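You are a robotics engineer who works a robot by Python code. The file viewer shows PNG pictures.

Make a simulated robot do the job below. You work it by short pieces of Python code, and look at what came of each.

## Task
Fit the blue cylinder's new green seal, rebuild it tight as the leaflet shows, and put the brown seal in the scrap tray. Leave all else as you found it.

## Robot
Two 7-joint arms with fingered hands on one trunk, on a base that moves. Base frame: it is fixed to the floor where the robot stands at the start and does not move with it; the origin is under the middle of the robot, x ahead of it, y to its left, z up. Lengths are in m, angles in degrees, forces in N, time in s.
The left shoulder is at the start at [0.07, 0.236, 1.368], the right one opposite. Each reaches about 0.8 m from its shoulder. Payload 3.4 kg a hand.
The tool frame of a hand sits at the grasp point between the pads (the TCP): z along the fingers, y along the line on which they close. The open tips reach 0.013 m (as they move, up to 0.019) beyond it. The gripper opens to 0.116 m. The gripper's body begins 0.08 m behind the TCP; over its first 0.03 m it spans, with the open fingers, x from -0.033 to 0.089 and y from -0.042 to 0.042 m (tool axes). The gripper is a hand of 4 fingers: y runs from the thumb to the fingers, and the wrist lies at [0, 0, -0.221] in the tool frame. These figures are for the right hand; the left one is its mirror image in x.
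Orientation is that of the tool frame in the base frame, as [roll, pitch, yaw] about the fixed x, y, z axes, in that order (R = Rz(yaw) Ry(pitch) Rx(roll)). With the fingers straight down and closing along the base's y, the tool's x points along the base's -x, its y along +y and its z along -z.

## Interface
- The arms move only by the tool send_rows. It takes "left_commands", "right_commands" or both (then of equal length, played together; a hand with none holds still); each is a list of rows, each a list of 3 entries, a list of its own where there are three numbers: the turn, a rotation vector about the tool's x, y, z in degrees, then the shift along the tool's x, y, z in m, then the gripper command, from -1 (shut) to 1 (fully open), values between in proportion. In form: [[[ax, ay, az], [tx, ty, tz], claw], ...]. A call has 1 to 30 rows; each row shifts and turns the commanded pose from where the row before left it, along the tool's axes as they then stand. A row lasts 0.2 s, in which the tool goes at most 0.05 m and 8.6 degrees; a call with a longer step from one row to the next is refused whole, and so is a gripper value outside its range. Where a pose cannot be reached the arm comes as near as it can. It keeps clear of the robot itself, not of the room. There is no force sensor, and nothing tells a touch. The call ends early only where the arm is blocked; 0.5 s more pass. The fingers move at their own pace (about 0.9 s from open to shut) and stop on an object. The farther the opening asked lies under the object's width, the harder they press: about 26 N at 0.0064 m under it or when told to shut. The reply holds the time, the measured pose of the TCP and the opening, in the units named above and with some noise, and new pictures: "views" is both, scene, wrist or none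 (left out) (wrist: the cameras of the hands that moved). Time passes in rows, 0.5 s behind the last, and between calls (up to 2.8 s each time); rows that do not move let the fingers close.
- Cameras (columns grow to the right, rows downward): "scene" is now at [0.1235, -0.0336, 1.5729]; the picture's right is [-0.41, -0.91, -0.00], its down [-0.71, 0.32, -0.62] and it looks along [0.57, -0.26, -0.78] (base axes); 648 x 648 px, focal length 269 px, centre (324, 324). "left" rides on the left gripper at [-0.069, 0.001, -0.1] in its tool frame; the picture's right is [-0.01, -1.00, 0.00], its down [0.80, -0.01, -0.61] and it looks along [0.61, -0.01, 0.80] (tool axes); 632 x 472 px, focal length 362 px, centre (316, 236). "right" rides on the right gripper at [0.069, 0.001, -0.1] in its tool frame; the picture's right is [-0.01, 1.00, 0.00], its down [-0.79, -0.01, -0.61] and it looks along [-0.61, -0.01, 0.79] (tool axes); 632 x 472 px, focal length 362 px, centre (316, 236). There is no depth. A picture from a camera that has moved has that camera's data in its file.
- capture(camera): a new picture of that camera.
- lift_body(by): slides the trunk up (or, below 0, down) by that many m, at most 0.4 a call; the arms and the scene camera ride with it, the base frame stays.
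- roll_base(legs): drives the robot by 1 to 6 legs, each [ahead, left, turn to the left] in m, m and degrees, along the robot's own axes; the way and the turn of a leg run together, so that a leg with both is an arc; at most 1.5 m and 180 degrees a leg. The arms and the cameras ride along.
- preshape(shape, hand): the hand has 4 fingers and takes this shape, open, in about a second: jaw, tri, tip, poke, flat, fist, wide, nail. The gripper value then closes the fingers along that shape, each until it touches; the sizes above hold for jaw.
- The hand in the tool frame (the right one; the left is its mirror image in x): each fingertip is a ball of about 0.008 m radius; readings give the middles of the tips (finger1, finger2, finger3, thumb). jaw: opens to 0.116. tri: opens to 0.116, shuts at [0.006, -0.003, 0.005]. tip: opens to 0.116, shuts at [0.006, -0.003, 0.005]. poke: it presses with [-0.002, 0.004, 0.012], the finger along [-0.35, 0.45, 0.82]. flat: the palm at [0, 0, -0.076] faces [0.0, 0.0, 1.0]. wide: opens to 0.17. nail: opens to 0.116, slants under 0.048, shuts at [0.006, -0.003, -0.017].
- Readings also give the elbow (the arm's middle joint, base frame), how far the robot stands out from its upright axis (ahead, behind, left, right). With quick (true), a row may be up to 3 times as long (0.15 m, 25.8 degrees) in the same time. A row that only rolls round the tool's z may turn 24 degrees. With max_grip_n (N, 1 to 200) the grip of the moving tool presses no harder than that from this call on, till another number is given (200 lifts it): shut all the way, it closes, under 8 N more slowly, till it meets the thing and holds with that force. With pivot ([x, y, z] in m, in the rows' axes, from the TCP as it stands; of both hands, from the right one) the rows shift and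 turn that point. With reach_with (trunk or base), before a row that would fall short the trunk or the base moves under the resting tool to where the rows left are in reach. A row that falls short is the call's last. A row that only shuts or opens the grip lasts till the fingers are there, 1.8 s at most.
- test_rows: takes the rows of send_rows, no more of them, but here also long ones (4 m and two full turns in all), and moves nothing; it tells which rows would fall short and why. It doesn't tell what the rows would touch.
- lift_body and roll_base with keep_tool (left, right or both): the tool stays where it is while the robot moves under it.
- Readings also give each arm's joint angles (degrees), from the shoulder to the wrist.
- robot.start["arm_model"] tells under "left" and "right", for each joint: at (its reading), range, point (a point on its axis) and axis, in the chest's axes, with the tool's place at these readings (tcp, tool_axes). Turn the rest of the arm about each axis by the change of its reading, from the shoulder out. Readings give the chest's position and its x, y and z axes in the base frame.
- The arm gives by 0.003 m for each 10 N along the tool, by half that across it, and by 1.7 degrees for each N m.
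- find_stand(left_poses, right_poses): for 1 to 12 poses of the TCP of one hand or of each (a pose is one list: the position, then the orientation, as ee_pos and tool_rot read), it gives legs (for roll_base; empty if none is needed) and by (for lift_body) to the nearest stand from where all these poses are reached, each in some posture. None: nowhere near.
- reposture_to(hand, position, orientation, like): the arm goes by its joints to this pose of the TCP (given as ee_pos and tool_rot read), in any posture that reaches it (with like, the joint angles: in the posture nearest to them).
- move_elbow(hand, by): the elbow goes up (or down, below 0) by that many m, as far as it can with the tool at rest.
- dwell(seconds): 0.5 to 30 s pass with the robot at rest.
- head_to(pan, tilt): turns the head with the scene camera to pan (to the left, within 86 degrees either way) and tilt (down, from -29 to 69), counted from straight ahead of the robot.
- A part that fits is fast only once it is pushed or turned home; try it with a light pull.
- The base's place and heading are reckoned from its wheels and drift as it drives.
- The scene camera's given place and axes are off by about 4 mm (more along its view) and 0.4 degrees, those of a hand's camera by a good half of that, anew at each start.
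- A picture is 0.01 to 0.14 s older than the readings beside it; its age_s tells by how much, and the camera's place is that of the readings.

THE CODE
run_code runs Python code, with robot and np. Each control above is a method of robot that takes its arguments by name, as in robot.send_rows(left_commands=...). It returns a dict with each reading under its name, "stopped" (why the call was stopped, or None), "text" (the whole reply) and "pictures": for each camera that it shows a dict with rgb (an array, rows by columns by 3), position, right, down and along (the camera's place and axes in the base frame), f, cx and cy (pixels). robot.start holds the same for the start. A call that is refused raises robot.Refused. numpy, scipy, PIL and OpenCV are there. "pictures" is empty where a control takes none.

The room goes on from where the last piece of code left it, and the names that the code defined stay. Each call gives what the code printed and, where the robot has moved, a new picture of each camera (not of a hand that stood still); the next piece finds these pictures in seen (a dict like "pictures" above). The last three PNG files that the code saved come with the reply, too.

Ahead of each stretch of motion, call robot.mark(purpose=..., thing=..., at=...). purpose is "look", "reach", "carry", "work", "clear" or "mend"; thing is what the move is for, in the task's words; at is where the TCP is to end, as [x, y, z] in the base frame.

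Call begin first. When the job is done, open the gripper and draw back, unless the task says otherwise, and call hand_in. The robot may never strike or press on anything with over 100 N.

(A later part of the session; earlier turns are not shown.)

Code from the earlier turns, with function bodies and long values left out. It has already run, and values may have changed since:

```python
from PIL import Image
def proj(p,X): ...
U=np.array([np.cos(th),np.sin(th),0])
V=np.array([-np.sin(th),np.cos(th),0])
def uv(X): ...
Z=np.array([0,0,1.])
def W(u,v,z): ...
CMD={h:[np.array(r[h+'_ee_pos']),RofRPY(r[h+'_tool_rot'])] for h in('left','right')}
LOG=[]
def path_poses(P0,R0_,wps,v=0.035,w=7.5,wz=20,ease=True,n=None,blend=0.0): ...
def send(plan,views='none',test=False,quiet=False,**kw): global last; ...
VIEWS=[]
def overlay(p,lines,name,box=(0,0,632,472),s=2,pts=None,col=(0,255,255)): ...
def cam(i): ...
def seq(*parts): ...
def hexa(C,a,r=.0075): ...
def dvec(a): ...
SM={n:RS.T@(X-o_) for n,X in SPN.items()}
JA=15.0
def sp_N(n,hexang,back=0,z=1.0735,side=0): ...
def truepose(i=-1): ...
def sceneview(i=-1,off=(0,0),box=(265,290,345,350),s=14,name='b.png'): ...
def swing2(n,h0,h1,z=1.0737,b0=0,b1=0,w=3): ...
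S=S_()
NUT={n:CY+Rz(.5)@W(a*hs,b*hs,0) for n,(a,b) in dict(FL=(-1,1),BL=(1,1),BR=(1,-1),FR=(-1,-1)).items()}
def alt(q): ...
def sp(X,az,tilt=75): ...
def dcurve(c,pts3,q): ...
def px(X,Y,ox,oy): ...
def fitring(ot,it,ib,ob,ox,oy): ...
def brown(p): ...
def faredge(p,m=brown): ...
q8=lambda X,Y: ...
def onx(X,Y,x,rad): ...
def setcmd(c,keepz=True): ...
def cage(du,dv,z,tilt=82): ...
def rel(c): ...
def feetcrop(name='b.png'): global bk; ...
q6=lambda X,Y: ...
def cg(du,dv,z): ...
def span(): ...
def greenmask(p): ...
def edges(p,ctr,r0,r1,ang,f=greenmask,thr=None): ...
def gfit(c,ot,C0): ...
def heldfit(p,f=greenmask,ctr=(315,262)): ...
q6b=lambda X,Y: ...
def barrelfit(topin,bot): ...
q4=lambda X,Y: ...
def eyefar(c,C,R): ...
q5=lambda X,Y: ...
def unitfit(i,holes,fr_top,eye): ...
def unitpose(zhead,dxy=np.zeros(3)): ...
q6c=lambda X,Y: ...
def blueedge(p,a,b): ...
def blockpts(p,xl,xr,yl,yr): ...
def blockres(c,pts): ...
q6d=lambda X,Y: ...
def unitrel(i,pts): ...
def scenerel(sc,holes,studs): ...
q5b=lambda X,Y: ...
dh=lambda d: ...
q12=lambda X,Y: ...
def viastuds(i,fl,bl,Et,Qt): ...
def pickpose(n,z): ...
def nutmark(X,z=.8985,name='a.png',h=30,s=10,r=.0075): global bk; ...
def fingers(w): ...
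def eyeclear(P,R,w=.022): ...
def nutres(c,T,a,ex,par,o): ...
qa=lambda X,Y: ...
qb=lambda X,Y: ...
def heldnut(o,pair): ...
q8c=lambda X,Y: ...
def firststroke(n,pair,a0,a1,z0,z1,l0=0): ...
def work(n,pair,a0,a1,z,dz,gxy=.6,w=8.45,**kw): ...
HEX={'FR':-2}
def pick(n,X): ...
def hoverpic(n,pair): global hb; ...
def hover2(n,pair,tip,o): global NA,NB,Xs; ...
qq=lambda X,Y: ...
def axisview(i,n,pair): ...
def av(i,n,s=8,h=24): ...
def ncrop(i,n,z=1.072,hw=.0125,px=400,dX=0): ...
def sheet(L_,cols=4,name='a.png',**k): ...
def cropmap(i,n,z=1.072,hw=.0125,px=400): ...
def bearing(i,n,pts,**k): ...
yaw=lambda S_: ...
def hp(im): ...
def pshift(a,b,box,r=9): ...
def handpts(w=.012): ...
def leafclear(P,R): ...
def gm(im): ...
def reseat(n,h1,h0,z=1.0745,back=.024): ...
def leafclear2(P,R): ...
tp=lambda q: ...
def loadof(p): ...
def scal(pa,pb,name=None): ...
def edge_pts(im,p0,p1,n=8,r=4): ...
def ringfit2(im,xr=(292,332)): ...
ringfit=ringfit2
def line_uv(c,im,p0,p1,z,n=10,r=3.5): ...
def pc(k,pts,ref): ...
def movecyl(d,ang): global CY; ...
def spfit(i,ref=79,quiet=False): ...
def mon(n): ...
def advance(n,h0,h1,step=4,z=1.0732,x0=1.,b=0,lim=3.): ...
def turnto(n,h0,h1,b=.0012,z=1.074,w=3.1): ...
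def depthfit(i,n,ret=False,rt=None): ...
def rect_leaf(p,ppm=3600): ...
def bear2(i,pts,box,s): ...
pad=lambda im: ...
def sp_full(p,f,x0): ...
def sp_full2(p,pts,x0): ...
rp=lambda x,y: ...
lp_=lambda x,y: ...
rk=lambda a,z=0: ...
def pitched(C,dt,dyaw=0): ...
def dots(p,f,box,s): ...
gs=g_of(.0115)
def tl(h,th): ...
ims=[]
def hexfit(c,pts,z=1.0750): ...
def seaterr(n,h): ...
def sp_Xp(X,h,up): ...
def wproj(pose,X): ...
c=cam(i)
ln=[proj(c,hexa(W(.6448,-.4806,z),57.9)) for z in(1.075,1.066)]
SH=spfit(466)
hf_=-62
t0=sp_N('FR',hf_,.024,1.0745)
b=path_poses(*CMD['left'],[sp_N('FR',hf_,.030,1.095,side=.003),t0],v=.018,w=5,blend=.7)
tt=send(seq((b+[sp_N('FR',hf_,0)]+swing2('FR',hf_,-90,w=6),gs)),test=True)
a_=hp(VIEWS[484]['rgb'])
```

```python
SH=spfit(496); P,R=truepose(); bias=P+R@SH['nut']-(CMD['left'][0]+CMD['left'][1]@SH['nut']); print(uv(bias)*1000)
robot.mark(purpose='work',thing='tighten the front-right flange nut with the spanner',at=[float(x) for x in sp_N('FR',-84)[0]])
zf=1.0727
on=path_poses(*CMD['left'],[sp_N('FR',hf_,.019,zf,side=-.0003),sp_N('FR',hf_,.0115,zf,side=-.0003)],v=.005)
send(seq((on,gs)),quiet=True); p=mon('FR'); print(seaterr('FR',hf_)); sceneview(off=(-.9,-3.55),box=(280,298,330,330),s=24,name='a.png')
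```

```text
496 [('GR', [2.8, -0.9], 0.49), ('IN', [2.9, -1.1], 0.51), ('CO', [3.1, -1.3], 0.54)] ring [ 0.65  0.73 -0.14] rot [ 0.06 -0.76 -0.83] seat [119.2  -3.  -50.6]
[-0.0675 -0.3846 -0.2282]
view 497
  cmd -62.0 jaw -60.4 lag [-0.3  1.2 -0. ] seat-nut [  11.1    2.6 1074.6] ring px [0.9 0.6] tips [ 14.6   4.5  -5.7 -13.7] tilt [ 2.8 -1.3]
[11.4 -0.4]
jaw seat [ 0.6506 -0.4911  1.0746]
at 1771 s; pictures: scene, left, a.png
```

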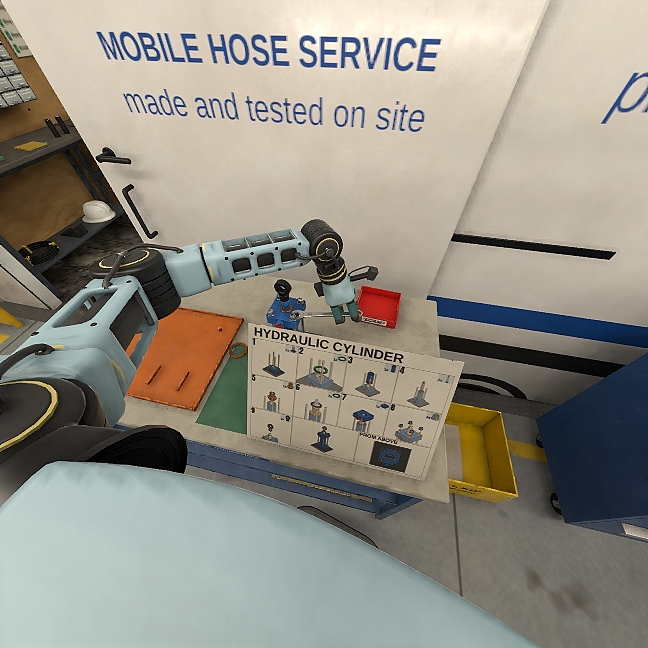

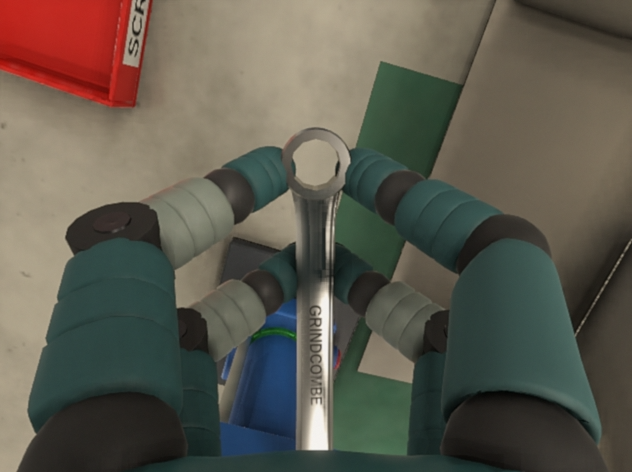

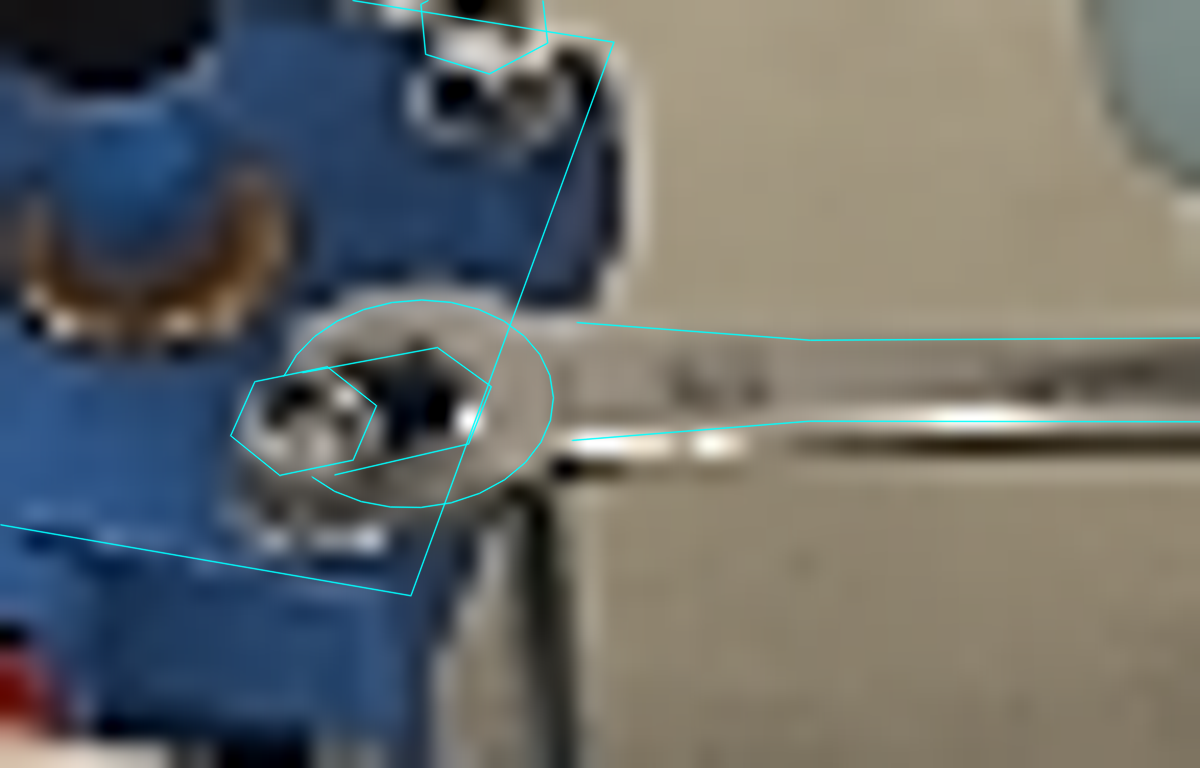

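```python
bias=bias+Z*.0016; zf=1.0735
send(seq((path_poses(*CMD['left'],[sp_N('FR',hf_,.0055,zf,side=-.0003)],n=2,ease=False),gs)),quiet=True); p=mon('FR'); e=seaterr('FR',hf_); print(e)
if e[0]<8 and abs(p['S']['px'][1]-.6)<1.5:
    send(seq((path_poses(*CMD['left'],[sp_N('FR',hf_,.001,zf)],n=2,ease=False),gs)),quiet=True); p=mon('FR'); e=seaterr('FR',hf_); print(e)
    if e[0]<3.5: h=advance('FR',hf_,-83,step=5.25,z=zf,x0=1.,b=.001,lim=3.3); print(h)
sceneview(off=(-.9,-3.55),box=(280,298,330,330),s=24,name='a.png')
```

```text
view 498
  cmd -62.0 jaw -61.1 lag [ 0.5  0.6 -1.3] seat-nut [   6.2    1.2 1074.5] ring px [1.  0.2] tips [ 14.6   4.5  -5.7 -13.7] tilt [ 2.9 -1.8]
[ 6.3 -0.4]
view 499
  cmd -62.0 jaw -61.3 lag [ 1.3  0.5 -2.3] seat-nut [   2.9    0.4 1074.4] ring px [ 0.8 -1.1] tips [ 14.6   4.5  -5.7 -13.6] tilt [ 2.9 -1.5]
[ 2.9 -0.4]
view 500
  cmd -67.2 jaw -65.6 lag [ 0.4  2.3 -1.8] seat-nut [   2.2    0.8 1074.3] ring px [-2.1 -1.6] tips [ 13.6   4.5  -5.7 -13.1] tilt [ 3.6 -1.6]
view 501
  cmd -72.5 jaw -70.2 lag [ 0.   3.4 -0.6] seat-nut [   2.1    0.4 1074.6] ring px [-4.3 -2.3] tips [ 15.3   4.5  -5.7 -13.1] tilt [ 4. -2.]
LOAD
-72.5
jaw seat [ 0.6469 -0.482   1.0735]
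at 1775 s; pictures: scene, left, a.png
```

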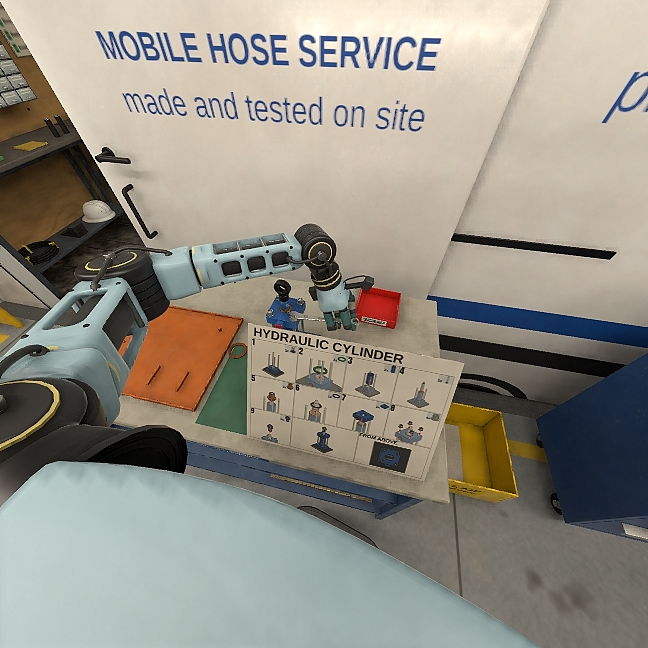

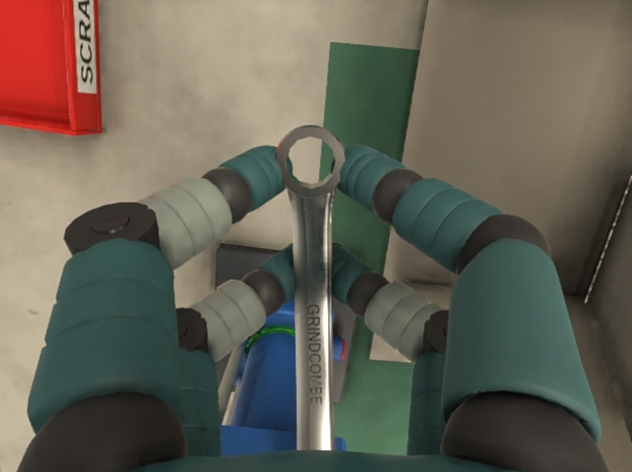

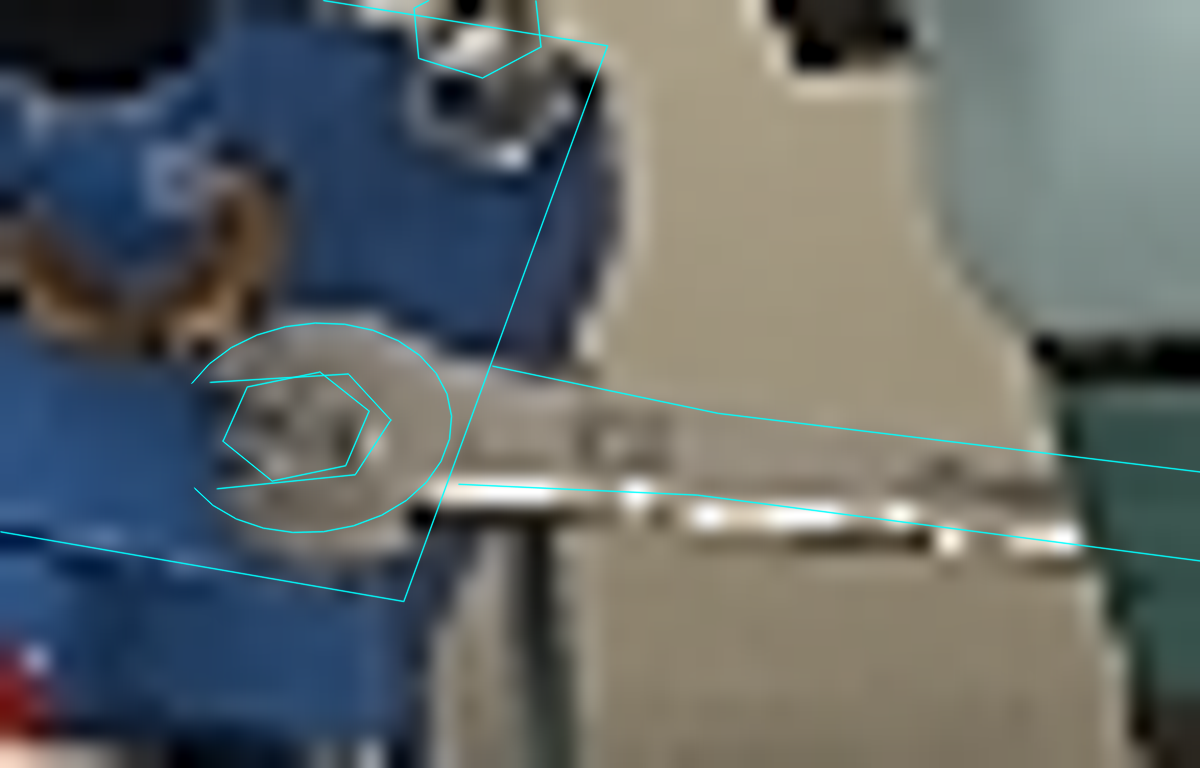

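```python
for h2 in(-75.5,-78.5,-81.5,-84.5):
    p=turnto('FR',h,h2,b=.0016,z=zf); h=h2
    if p['S']['px'][0]<-8 or p['lag']>5.5 or p['S']['px'][1]<-6: break
```

```text
view 502
  cmd -75.5 jaw -72.8 lag [-0.5  4.1 -2.1] seat-nut [   2.2    0.3 1074.4] ring px [-4.3 -2. ] tips [ 15.3   4.5  -5.7 -13.1] tilt [ 4.  -1.9]
view 503
  cmd -78.5 jaw -76.4 lag [-0.4  2.7 -3. ] seat-nut [   1.9   -0.1 1072.5] ring px [-4. -1.] tips [ 15.3   6.2  -5.7 -12.5] tilt [ 4.1 -1.8]
view 504
  cmd -81.5 jaw -79.3 lag [-0.9  2.7 -2.2] seat-nut [   1.4    0.6 1073.5] ring px [-4.3 -1.1] tips [ 15.3   6.2  -5.7 -12.8] tilt [ 4.2 -1.8]
view 505
  cmd -84.5 jaw -82.3 lag [ 0.2  2.9 -1.5] seat-nut [   2.4   -0.1 1073.6] ring px [-4.7 -0.8] tips [ 15.3   6.2  -5.7 -12.8] tilt [ 4.3 -1.7]
at 1779 s; pictures: scene, left
```

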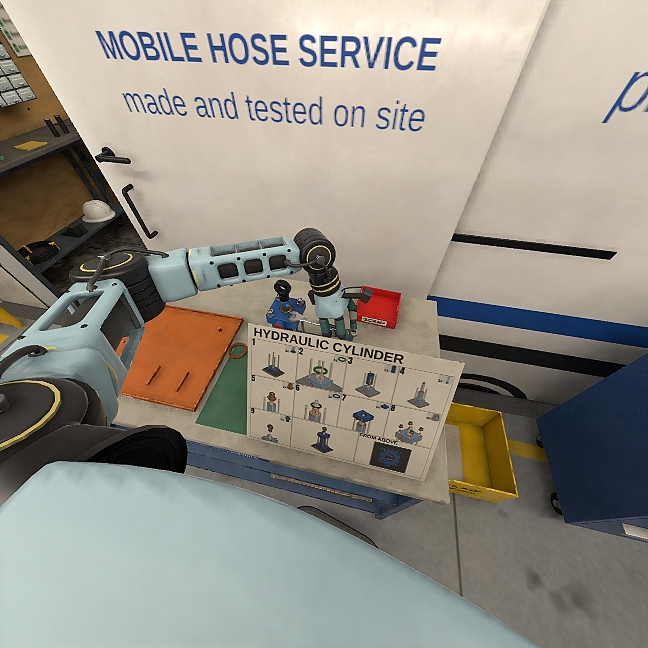

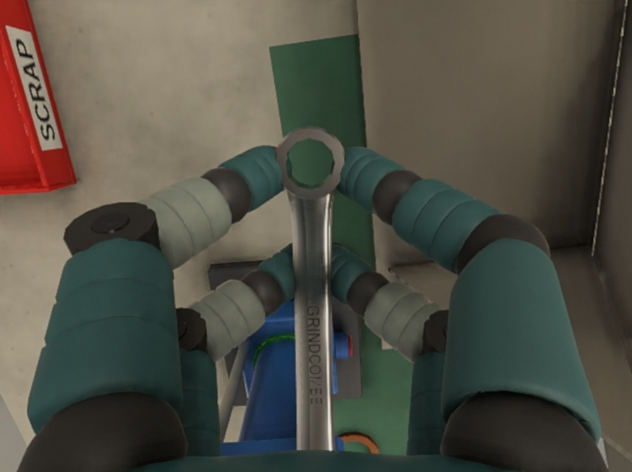

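```python
scal(VIEWS[497],VIEWS[505]); scal(VIEWS[466],VIEWS[505])
Image.fromarray(np.hstack([overlay(VIEWS[k]['scene'],[],None,(260,275,320,332),11) for k in(497,505)])).save('a.png')
def cylines(c,C=None,yaw_=None):
    C=np.mean([NUT[n] for n in NUT],0) if C is None else C; y=S.yaw if yaw_ is None else yaw_
    sq=lambda a,z:np.array([C+dvec(y)*a*s+dvec(y+90)*a*t+Z*z for s,t in[(1,1),(1,-1),(-1,-1),(-1,1),(1,1)]])
    ln=[sq(.04,1.063),sq(.04,1.035),sq(.04,.915)]+[np.array([NUT[n]+Z*.915,NUT[n]+Z*1.035]) for n in NUT]
    return [proj(c,l) for l in ln]
ims=[]
for k in(497,505):
    VIEWS[k]['load']=20; c=cam(k); ims.append(overlay(c,cylines(c),None,(200,230,430,460),3))
Image.fromarray(np.hstack(ims)).save('b.png')
```

```text
static [[-0.32, 0.47], [-0.16, 0.48], [0.36, 0.18], [-0.29, 0.4]]
eye [-0.08 -0.12] head [-4.58  1.51] gland [-0.66  0.61] 
Traceback (most recent call last):
  File "code492", line 1, in <module>
    scal(VIEWS[497],VIEWS[505]); scal(VIEWS[466],VIEWS[505])
                                 ~~~~^^^^^^^^^^^^^^^^^^^^^^^
  File "code414", line 8, in scal
    s=np.array([sh(b) for b in st]); print('static',s.round(2).tolist())
                ~~^^^
  File "code414", line 7, in sh
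    _,w=cv2.findTransformECC(ga[y0:y1,x0:x1],gb,w,cv2.MOTION_TRANSLATION,(3,60,1e-5),None,3); return w[:,2]-[x0,y0]
        ~~~~~~~~~~~~~~~~~~~~^^^^^^^^^^^^^^^^^^^^^^^^^^^^^^^^^^^^^^^^^^^^^^^^^^^^^^^^^^^^^^^^
cv2.error: OpenCV(4.12.0) /io/opencv/modules/video/src/ecc.cpp:589: error: (-7:Iterations do not converge) The algorithm stopped before its convergence. The correlation is going to be minimized. Images may be uncorrelated or non-overlapped in function 'findTransformECC'
at 1779 s; pictures: none, as the robot has not moved
```

```python
Image.fromarray(np.hstack([overlay(VIEWS[k]['scene'],[],None,(260,275,320,332),11) for k in(497,505)])).save('a.png')
def cylines(c,C=None,yaw_=None):
    C=np.mean([NUT[n] for n in NUT],0) if C is None else C; y=S.yaw if yaw_ is None else yaw_
    sq=lambda a,z:np.array([C+dvec(y)*a*s+dvec(y+90)*a*t+Z*z for s,t in[(1,1),(1,-1),(-1,-1),(-1,1),(1,1)]])
    ln=[sq(.04,1.063),sq(.04,1.035),sq(.04,.915)]+[np.array([NUT[n]+Z*.915,NUT[n]+Z*1.035]) for n in NUT]
    return [proj(c,l) for l in ln]
ims=[]
for k in(497,505):
    VIEWS[k]['load']=20; c=cam(k); ims.append(overlay(c,cylines(c),None,(200,230,430,460),3))
Image.fromarray(np.hstack(ims)).save('b.png')
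```

```text
at 1779 s; pictures: a.png, b.png
```

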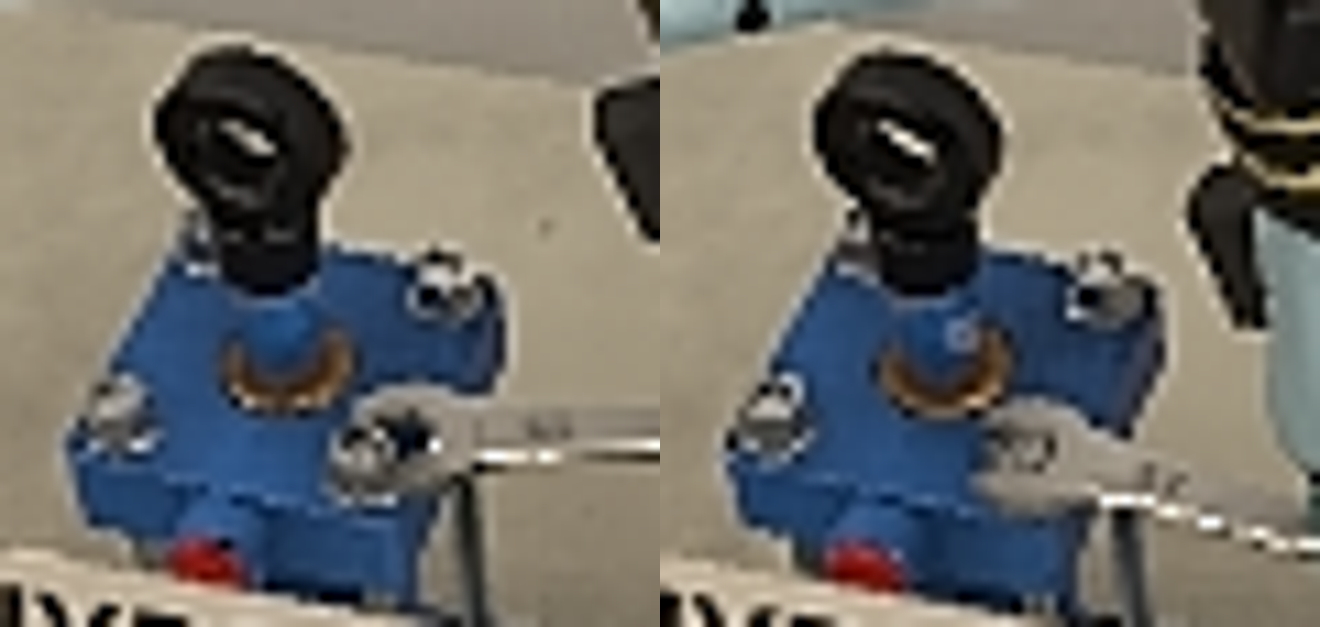

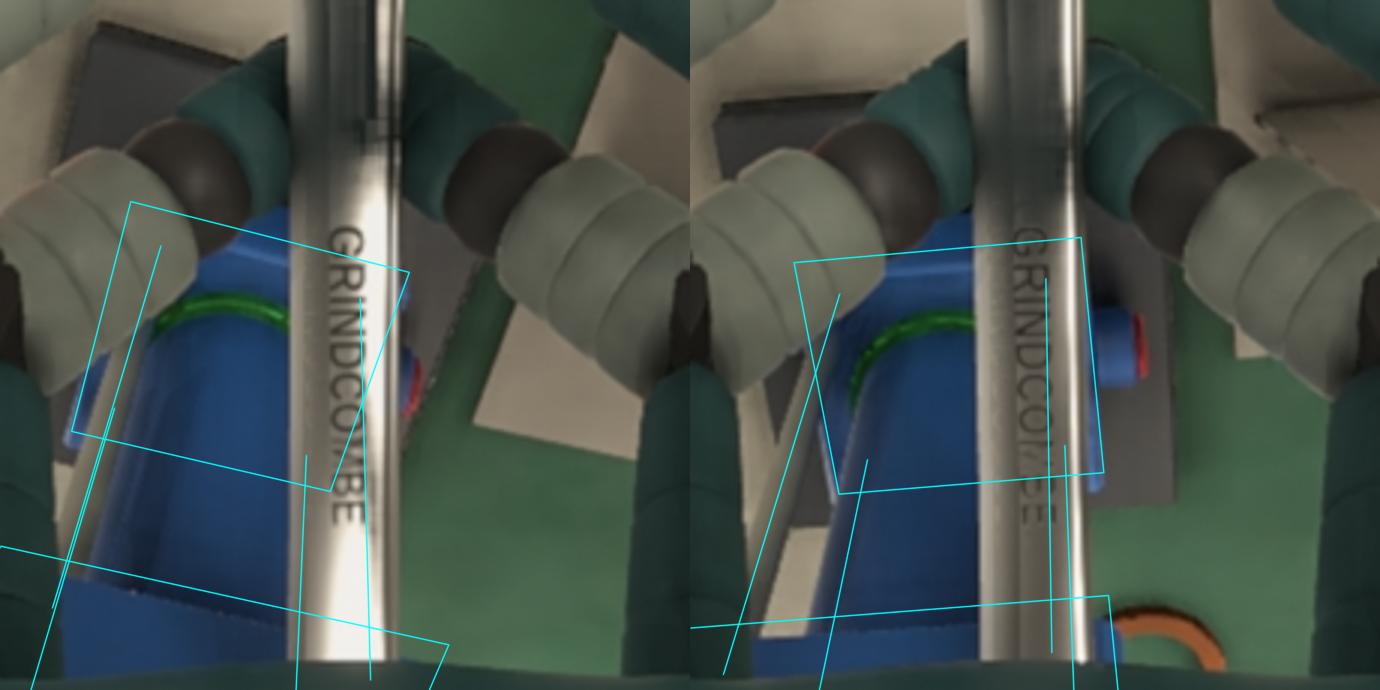

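```python
qs=np.array([r['left_joint angles'] for _,r in LOG if 'left_joint angles' in r]); rs=[r for _,r in LOG if 'left_joint angles' in r]
def rowof(i):
    k=np.abs(qs-np.array(VIEWS[i]['q'])).sum(1).argmin(); return rs[k]
def curve(idx,n,X=None):
    for i in idx:
        r=rowof(i); P,R=truepose(i); S_=spfit(i,quiet=True); ring=P+R@S_['rc']; seat=P+R@S_['nut']; d=ring-seat; a=np.degrees(np.arctan2(d@V,d@U))+np.degrees(np.arctan2(SM['nut'][1],SM['rc'][0]))+JA
        Pc,Rc=VIEWS[i]['cmd']; hh=Rc@S_['R'][:,0]; hc=np.degrees(np.arctan2(hh@V,hh@U))+JA
        d2=ring-NUT[n]; a2=np.degrees(np.arctan2(d2@V,d2@U))+np.degrees(np.arctan2(SM['nut'][1],SM['rc'][0]))+JA
        t=np.array(r['chest axes'])[2]; print(i,n,'t',r.get('time',r.get('t')),'jaw',round(a,1),round(a2,1),'seat',((uv(seat)-uv(NUT[n]))*1000).round(1).tolist(),'ring',S_['px'][:2].round(1).tolist(),'tilt uv',(np.array([t@U,t@V])*1000).round(1).tolist())
print(list(rs[-1].keys()))
curve(range(408,423),'FL')
```

```text
['stopped', 'text', 'time_s', 'left_ee_pos', 'left_tool_rot', 'left_grip_width', 'left_shape', 'left_fingertips', 'left_joint angles', 'left_elbow', 'right_ee_pos', 'right_tool_rot', 'right_grip_width', 'right_shape', 'right_fingertips', 'right_joint angles', 'right_elbow', "left joints allow a turn about the tool's z of", 'trunk travel left (down, up)', 'robot x, y, heading', 'stands out', 'chest position', 'chest axes', 'head pan, tilt']
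408 FL t None jaw 148.0 151.5 seat [-26.2, 11.4, 1071.8] ring [2.1, 0.7] tilt uv [2.5, 0.2]
409 FL t None jaw 147.7 149.9 seat [-7.3, -1.1, 1071.2] ring [2.9, -0.4] tilt uv [2.4, 0.3]
410 FL t None jaw 147.9 150.0 seat [-6.0, -2.1, 1071.0] ring [2.1, -0.2] tilt uv [2.4, 0.4]
411 FL t None jaw 112.5 114.3 seat [-4.7, -1.7, 1071.4] ring [1.7, -1.0] tilt uv [2.5, 1.1]
412 FL t None jaw 92.9 94.5 seat [-4.7, -2.6, 1072.1] ring [1.8, 0.0] tilt uv [2.8, 0.6]
413 FL t None jaw 67.5 68.3 seat [-4.1, -1.9, 1072.2] ring [2.1, -0.1] tilt uv [3.4, 0.7]
414 FL t None jaw 43.3 43.3 seat [-3.1, -1.7, 1072.0] ring [2.1, -0.0] tilt uv [3.5, 0.4]
415 FL t None jaw 32.5 32.3 seat [-4.3, -2.0, 1071.2] ring [2.0, -1.7] tilt uv [4.6, 0.5]
416 FL t None jaw 153.5 158.4 seat [-28.2, 4.0, 1078.0] ring [1.9, 0.6] tilt uv [2.6, 0.2]
417 FL t None jaw 151.1 153.2 seat [-8.5, -0.2, 1074.1] ring [1.8, -0.7] tilt uv [2.5, 0.0]
418 FL t None jaw 117.1 118.9 seat [-4.2, -1.6, 1072.5] ring [1.6, -0.4] tilt uv [2.6, 0.4]
419 FL t None jaw 105.0 106.8 seat [-4.8, -2.1, 1072.5] ring [1.7, -1.8] tilt uv [2.6, 0.8]
420 FL t None jaw 98.4 98.8 seat [-1.0, 0.4, 1072.2] ring [-14.8, -5.9] tilt uv [-0.9, 1.4]
421 FL t None jaw 98.3 99.0 seat [-1.7, 1.4, 1071.5] ring [-18.7, -8.8] tilt uv [-0.9, 1.4]
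422 FL t None jaw 105.0 105.2 seat [-0.6, 1.0, 1071.8] ring [0.2, -7.0] tilt uv [2.7, 0.5]
at 1779 s; pictures: none, as the robot has not moved
```

```python
curve(range(80,96),'FL'); print(); curve(range(423,451),'BL')
```

```text
80 FL t None jaw 104.6 126.9 seat [-162.5, 239.8, 964.2] ring [0.0, -0.6] tilt uv [2.1, 0.9]
81 FL t None jaw 15.0 -96.6 seat [-160.2, -30.8, 1215.3] ring [0.6, 0.3] tilt uv [2.6, -0.0]
82 FL t None jaw -90.2 -85.8 seat [-3.7, -90.6, 1073.6] ring [0.9, -0.4] tilt uv [2.9, -0.6]
83 FL t None jaw -90.2 -87.2 seat [-3.8, -62.2, 1073.5] ring [1.1, -1.6] tilt uv [2.7, -1.5]
84 FL t None jaw -78.2 -78.6 seat [-3.4, -62.5, 1073.2] ring [9.4, -2.2] tilt uv [1.4, -1.4]
85 FL t None jaw -43.9 -53.8 seat [-2.5, -61.6, 1072.9] ring [3.6, -3.6] tilt uv [3.5, -1.4]
86 FL t None jaw -90.0 -71.9 seat [53.4, -86.1, 1073.2] ring [3.5, -1.6] tilt uv [3.1, -0.6]
87 FL t None jaw -76.0 -61.7 seat [54.4, -62.2, 1074.8] ring [6.1, -0.9] tilt uv [1.8, -0.3]
88 FL t None jaw -41.9 -39.1 seat [56.4, -62.0, 1074.9] ring [4.0, -0.5] tilt uv [3.3, -0.8]
89 FL t None jaw 14.5 -96.8 seat [-163.2, -36.6, 1219.3] ring [2.8, -0.1] tilt uv [2.6, -0.0]
90 FL t None jaw 104.4 124.8 seat [-143.7, 226.1, 912.7] ring [2.7, -0.3] tilt uv [2.2, 0.8]
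91 FL t None jaw 103.6 124.7 seat [-148.6, 242.7, 982.1] ring [5.6, 1.3] tilt uv [1.7, 0.6]
92 FL t None jaw 23.7 16.5 seat [-47.6, -20.2, 1154.0] ring [-10.2, 10.7] tilt uv [2.9, 0.1]
93 FL t None jaw 25.7 15.7 seat [-38.1, -26.1, 1129.3] ring [9.3, -6.9] tilt uv [3.0, -0.1]
94 FL t None jaw 25.7 15.1 seat [-38.1, -27.0, 1128.9] ring [13.2, -6.1] tilt uv [3.1, -0.0]
95 FL t None jaw 93.4 47.6 seat [39.8, -96.5, 1130.8] ring [1.8, -10.2] tilt uv [2.9, -0.2]

423 BL t None jaw 107.1 109.9 seat [-9.9, 25.1, 1075.2] ring [1.2, -6.8] tilt uv [2.8, 0.1]
424 BL t None jaw 107.1 107.5 seat [-1.3, 1.7, 1071.8] ring [1.6, -10.3] tilt uv [3.0, 1.0]
425 BL t None jaw 103.4 104.0 seat [-1.6, 1.4, 1072.5] ring [1.1, -8.2] tilt uv [2.9, -0.1]
426 BL t None jaw 99.7 100.4 seat [-1.7, 2.1, 1072.0] ring [0.4, -8.0] tilt uv [2.7, -0.1]
427 BL t None jaw 95.7 96.3 seat [-1.4, 2.1, 1072.6] ring [0.5, -8.0] tilt uv [2.8, 0.0]
428 BL t None jaw 91.4 92.1 seat [-1.6, 1.6, 1072.1] ring [0.8, -7.4] tilt uv [2.7, -0.1]
429 BL t None jaw 87.4 88.2 seat [-1.6, 2.0, 1072.2] ring [0.9, -8.0] tilt uv [2.6, 0.1]
430 BL t None jaw 83.8 84.1 seat [-0.3, 2.0, 1072.7] ring [0.4, -8.0] tilt uv [2.8, 0.2]
431 BL t None jaw 78.0 78.2 seat [0.1, 1.9, 1073.4] ring [-0.2, -9.5] tilt uv [2.9, 0.7]
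432 BL t None jaw 72.1 72.7 seat [-1.2, 1.2, 1072.1] ring [-0.6, -9.0] tilt uv [2.7, 0.7]
433 BL t None jaw 69.6 70.3 seat [-0.5, 2.6, 1070.9] ring [-14.4, -9.1] tilt uv [0.2, 1.6]
434 BL t None jaw 78.3 78.1 seat [1.2, 1.1, 1072.0] ring [0.9, -9.2] tilt uv [3.5, -0.2]
435 BL t None jaw 80.9 80.7 seat [0.8, 0.6, 1071.2] ring [0.9, -9.4] tilt uv [3.6, -0.0]
436 BL t None jaw 83.2 83.3 seat [0.4, 1.4, 1072.3] ring [1.8, -8.6] tilt uv [3.6, -0.1]
437 BL t None jaw 86.1 86.1 seat [0.4, 1.4, 1072.5] ring [1.8, -8.8] tilt uv [3.4, -0.3]
438 BL t None jaw 88.5 88.3 seat [0.9, 1.6, 1072.4] ring [1.9, -9.2] tilt uv [3.5, 0.2]
439 BL t None jaw 90.9 90.6 seat [1.0, 1.2, 1072.5] ring [1.9, -9.3] tilt uv [3.5, 0.1]
440 BL t None jaw 93.6 93.3 seat [1.0, 2.0, 1072.2] ring [1.4, -9.1] tilt uv [3.4, 0.2]
441 BL t None jaw 96.0 96.0 seat [0.1, 2.2, 1071.5] ring [1.4, -9.1] tilt uv [3.4, 0.3]
442 BL t None jaw 98.6 98.8 seat [-0.4, 1.3, 1071.6] ring [0.8, -9.2] tilt uv [3.4, 0.4]
443 BL t None jaw 101.1 101.0 seat [0.3, 2.2, 1073.1] ring [0.8, -9.4] tilt uv [3.3, 0.2]
444 BL t None jaw 87.0 86.9 seat [0.9, 1.9, 1072.0] ring [0.9, -8.7] tilt uv [2.8, 0.0]
445 BL t None jaw 79.1 79.1 seat [1.0, 2.0, 1072.9] ring [-0.2, -9.1] tilt uv [2.8, 0.2]
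446 BL t None jaw 74.3 73.7 seat [2.2, 0.8, 1071.7] ring [-0.2, -10.3] tilt uv [2.9, 0.6]
447 BL t None jaw 71.4 71.3 seat [1.4, 1.8, 1071.9] ring [-0.4, -10.4] tilt uv [3.0, 0.7]
448 BL t None jaw 70.4 70.3 seat [1.0, 1.1, 1071.7] ring [-3.2, -8.7] tilt uv [1.6, 0.7]
449 BL t None jaw 70.1 69.7 seat [1.7, 0.7, 1072.4] ring [-9.3, -9.4] tilt uv [0.3, 1.0]
450 BL t None jaw 71.9 72.0 seat [0.6, 1.7, 1073.4] ring [0.3, -9.6] tilt uv [3.1, 0.1]
at 1779 s; pictures: none, as the robot has not moved
```

```python
un=swing2('FR',h,-80,z=zf,b0=.0016,b1=.0016,w=4.6)[-2:]
a=path_poses(*un[-1],[sp_N('FR',-80,.024,1.074)],n=3,ease=False); hf_=-19
b=swing2('FR',-80,hf_,z=1.074,b0=.024,b1=.024,w=7.5)
tt=send(seq((un+a+b+[sp_N('FR',hf_,0)],gs)),test=True)
if 'every row' in tt['text']:
    send(seq((un+a+b+b[-1:],gs)),quiet=True); p=mon('FR'); spfit(len(VIEWS)-1); print(seaterr('FR',hf_)); HEX['FR']=-19; sceneview(off=(-.9,-3.55),box=(280,292,330,326),s=24,name='a.png')
```

```text
every row is in reach
left fingertips at the last pose, as now bent (base frame): [[0.641, -0.702, 1.066], [0.608, -0.682, 1.056], [0.599, -0.69, 1.057], [0.62, -0.721, 1.066]]
view 506
  cmd -19.0 jaw -15.9 lag [-2.5  3.  -1.8] seat-nut [  20.9    8.5 1073.3] ring px [2.5 0.1] tips [ 13.7   6.   -6.4 -14.1] tilt [ 3.  -1.3]
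506 [('IN', [3.7, -0.9], 0.54), ('CO', [3.7, -1.1], 0.59), ('BE', [-0.5, -1.2], 0.6)] ring [2.46 0.08 0.37] rot [ 0.18 -0.4  -0.5 ] seat [118.7  -2.6 -51.4]
[22.4  2.8]
jaw seat [ 0.6667 -0.4859  1.0724]
at 1783 s; pictures: scene, left, a.png
```

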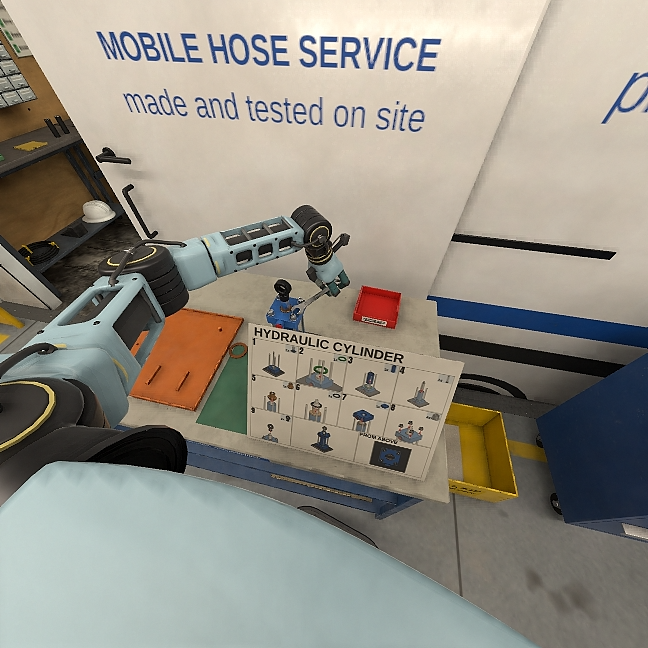

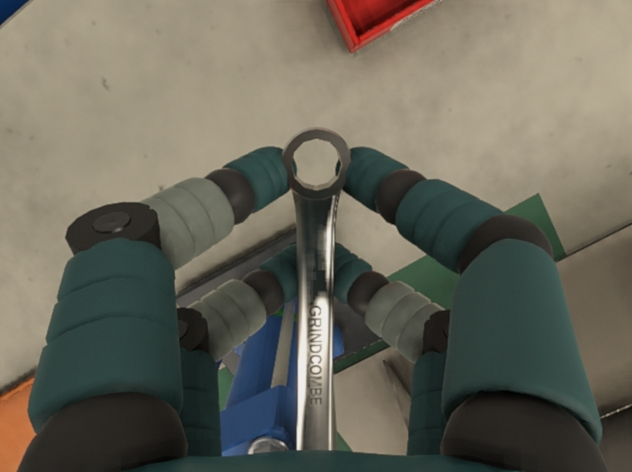

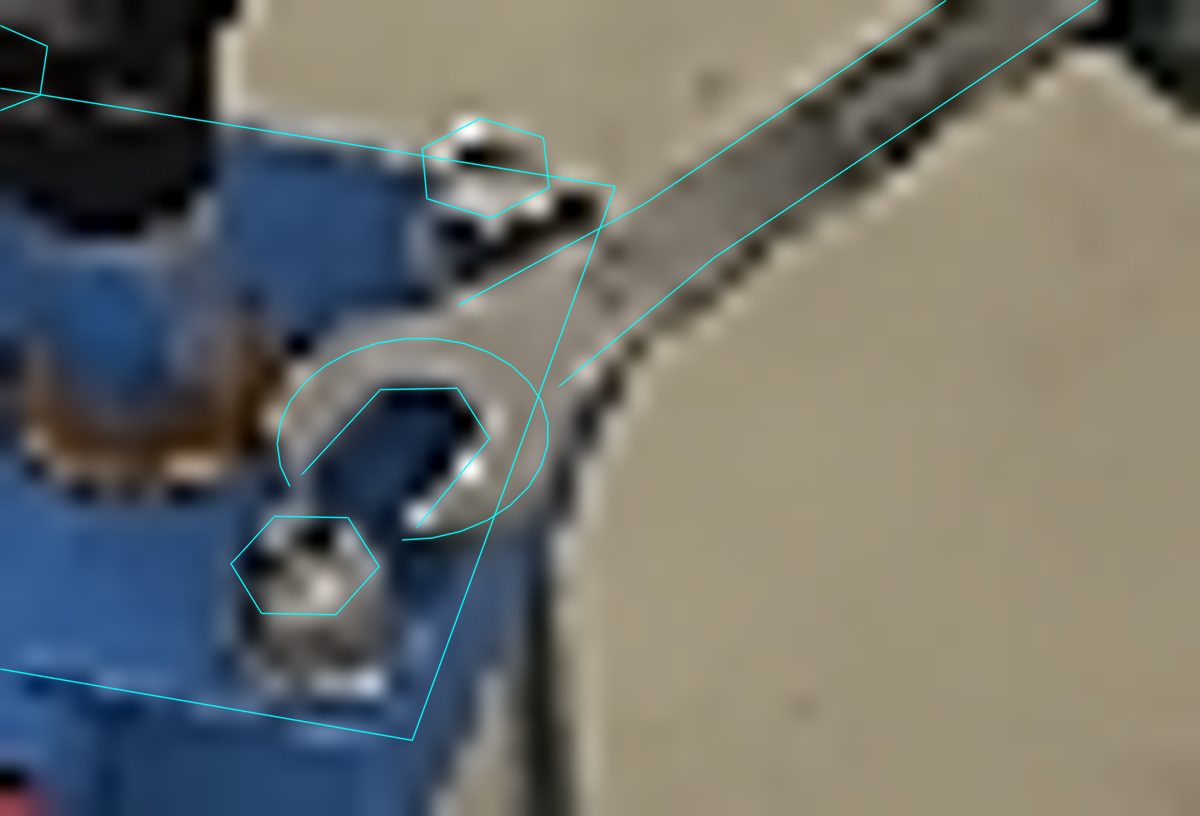

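```python
P,R=truepose(); bias=P+R@SH['nut']-(CMD['left'][0]+CMD['left'][1]@SH['nut']); print(uv(bias)*1000); bias=bias+Z*.0005
def engage(n,ha,z=1.0737,steps=(.0105,.0045,0.),side=0.,y0=None):
    y0=VIEWS[-1]['S']['px'][1] if y0 is None else y0
    for k,bk in enumerate(steps):
        wp=([sp_N(n,ha,.019,z,side=side)] if k==0 else [])+[sp_N(n,ha,bk,z,side=side)]
        send(seq((path_poses(*CMD['left'],wp,n=4 if k==0 else 2,ease=False),gs)),quiet=True); p=mon(n); e=seaterr(n,ha); print(e)
        if e[0]>bk*1000+4 or y0-p['S']['px'][1]>1.8 or abs(e[1])>1.6: print('CHECK'); return False
    return True
ok=engage('FR',hf_,steps=(.0105,))
sceneview(off=(-.9,-3.55),box=(280,292,330,326),s=24,name='a.png')
```

```text
[-1.0358  2.5761 -0.2531]
view 507
  cmd -19.0 jaw -17.7 lag [1.3 0.8 0.5] seat-nut [  11.7    3.6 1075.9] ring px [ 2.5 -0.1] tips [ 13.7   4.9  -6.4 -14.1] tilt [ 3.  -1.2]
[12.2  0.4]
jaw seat [ 0.6561 -0.4851  1.0746]
at 1784 s; pictures: scene, left, a.png
```

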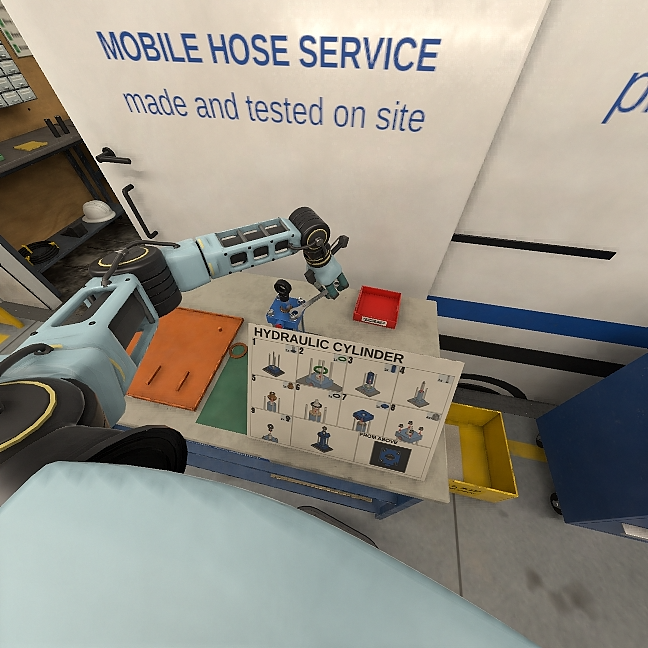

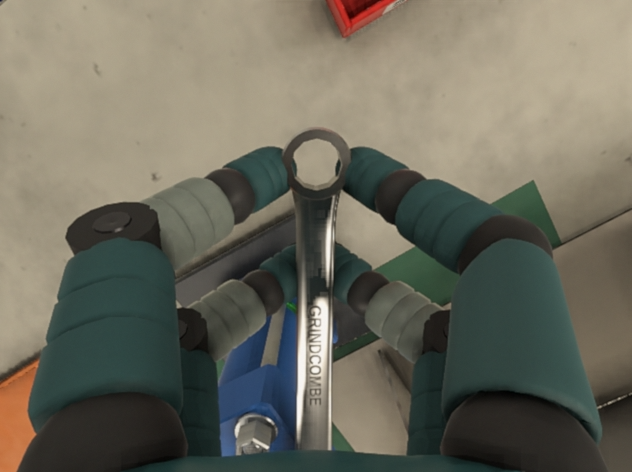

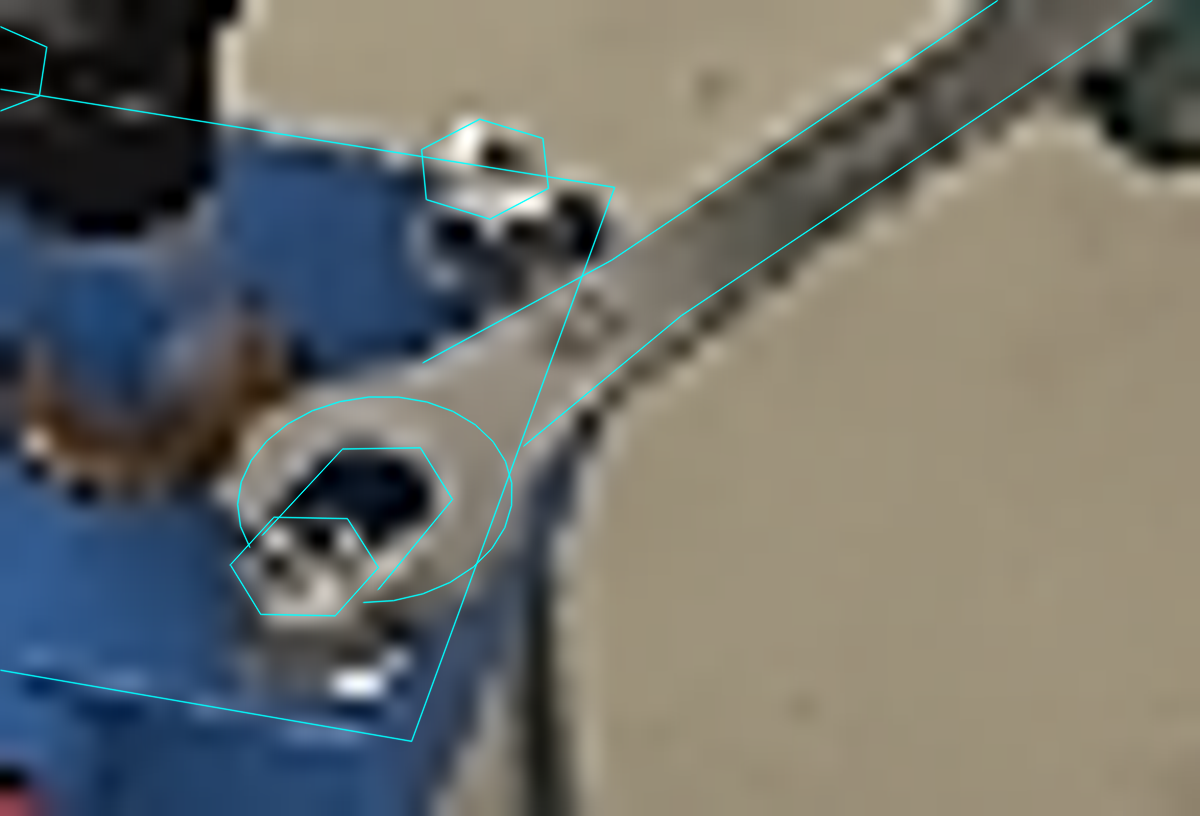

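```python
bias=bias+Z*.0016; bA=bias.copy(); bB=W(-.0001,-.0004,.0005)
ok=True
for bk in(.0045,0.):
    send(seq((path_poses(*CMD['left'],[sp_N('FR',hf_,bk,zf)],n=2,ease=False),gs)),quiet=True); p=mon('FR'); e=seaterr('FR',hf_); print(e)
    if e[0]>bk*1000+4 or p['S']['px'][1]<-2.5: ok=False; break
h=hf_
if ok:
    for h2 in(-25,-30,-35,-40,-45,-50):
        s=(h2-hf_)/(-80-hf_); bias=bA*(1-s)+bB*s
        p=turnto('FR',h,h2,b=.0006+.001*s,z=zf); h=h2
        if p['S']['px'][0]<-7.5 or p['lag']>5.5 or p['S']['px'][1]<-6: break
```

```text
view 508
  cmd -19.0 jaw -18.0 lag [ 1.1  1.2 -1.9] seat-nut [   5.8    1.7 1074.3] ring px [ 2.5 -0.4] tips [ 13.7   4.9  -6.4 -14.1] tilt [ 3.1 -1.3]
[6.  0.2]
view 509
  cmd -19.0 jaw -18.5 lag [ 0.9  0.7 -2.5] seat-nut [   1.2    0.1 1073.2] ring px [ 1.8 -0.3] tips [ 13.7   4.9  -6.4 -14.1] tilt [ 3.1 -1.3]
[ 1.2 -0.2]
view 510
  cmd -25.0 jaw -22.6 lag [-0.   3.8 -2.6] seat-nut [   1.3   -0.3 1073. ] ring px [-4.3 -0.8] tips [ 15.6   4.3  -6.1 -11.4] tilt [ 4.  -0.3]
view 511
  cmd -30.0 jaw -27.0 lag [ 1.2  5.  -2.5] seat-nut [   2.5    0.3 1072.6] ring px [-5.1 -0.4] tips [ 15.5   4.3  -6.1 -12.4] tilt [ 4.3 -0.3]
view 512
  cmd -35.0 jaw -32.2 lag [ 0.3  4.5 -2.6] seat-nut [   1.9    0.5 1073.3] ring px [-5.1 -0.8] tips [ 15.4   6.4  -4.8 -12.4] tilt [ 4.7 -0.6]
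view 513
  cmd -40.0 jaw -36.5 lag [-0.   5.9 -2.7] seat-nut [   1.3    7.9 1074.1] ring px [-6.2 -0.8] tips [ 15.3   6.4  -6.9 -12.4] tilt [ 4.7 -0.6]
at 1791 s; pictures: scene, left
```

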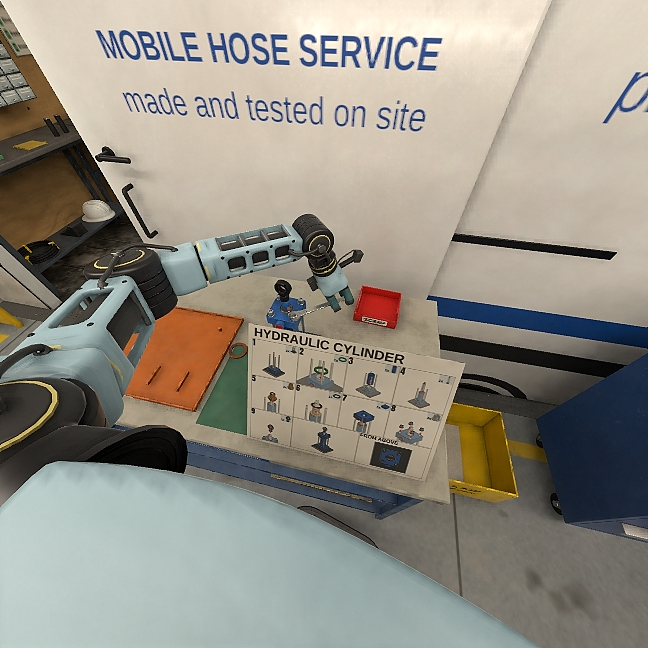

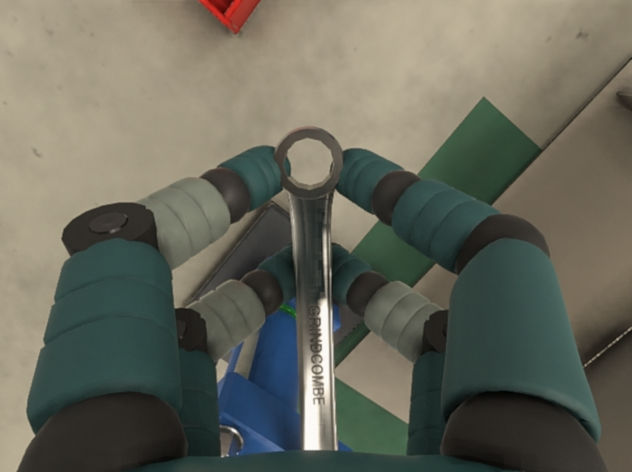

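```python
for h2 in(-45,-50,-55,-60,-65,-70,-75,-80,-84.5):
    s=min(1,(h2-hf_)/(-80-hf_)); bias=bA*(1-s)+bB*s
    p=turnto('FR',h,h2,b=.0006+.001*s,z=zf); h=h2
    if p['S']['px'][0]<-10 or p['lag']>7.5 or p['S']['px'][1]<-6: break
```

```text
view 514
  cmd -45.0 jaw -41.3 lag [-0.3  6.5 -2.7] seat-nut [   1.1    8.4 1073.7] ring px [-6.2 -0.8] tips [ 15.3   6.4  -6.9 -12.4] tilt [ 4.8 -0.7]
view 515
  cmd -50.0 jaw -46.5 lag [-0.4  5.6 -1. ] seat-nut [   1.7    0.9 1073.5] ring px [-6.7 -1.7] tips [ 15.3   6.4  -6.9 -11.7] tilt [ 5.1 -0.8]
view 516
  cmd -55.0 jaw -51.8 lag [-0.   4.3 -1.2] seat-nut [   2.3    0.3 1073.6] ring px [-8.7 -2.4] tips [ 16.7   6.4  -5.9 -12. ] tilt [ 5.4 -1.4]
view 517
  cmd -60.0 jaw -56.8 lag [-2.   4.4 -2. ] seat-nut [   0.4   -0.1 1073.2] ring px [-8.6 -2.5] tips [ 16.4   6.4  -5.7 -12. ] tilt [ 5.4 -1.5]
view 518
  cmd -65.0 jaw -60.9 lag [-0.7  5.9 -1.5] seat-nut [   2.2    0.8 1072.8] ring px [-11.4  -3.5] tips [ 16.6   6.6  -6.2 -12.5] tilt [ 5.5 -1.4]
at 1798 s; pictures: scene, left
```

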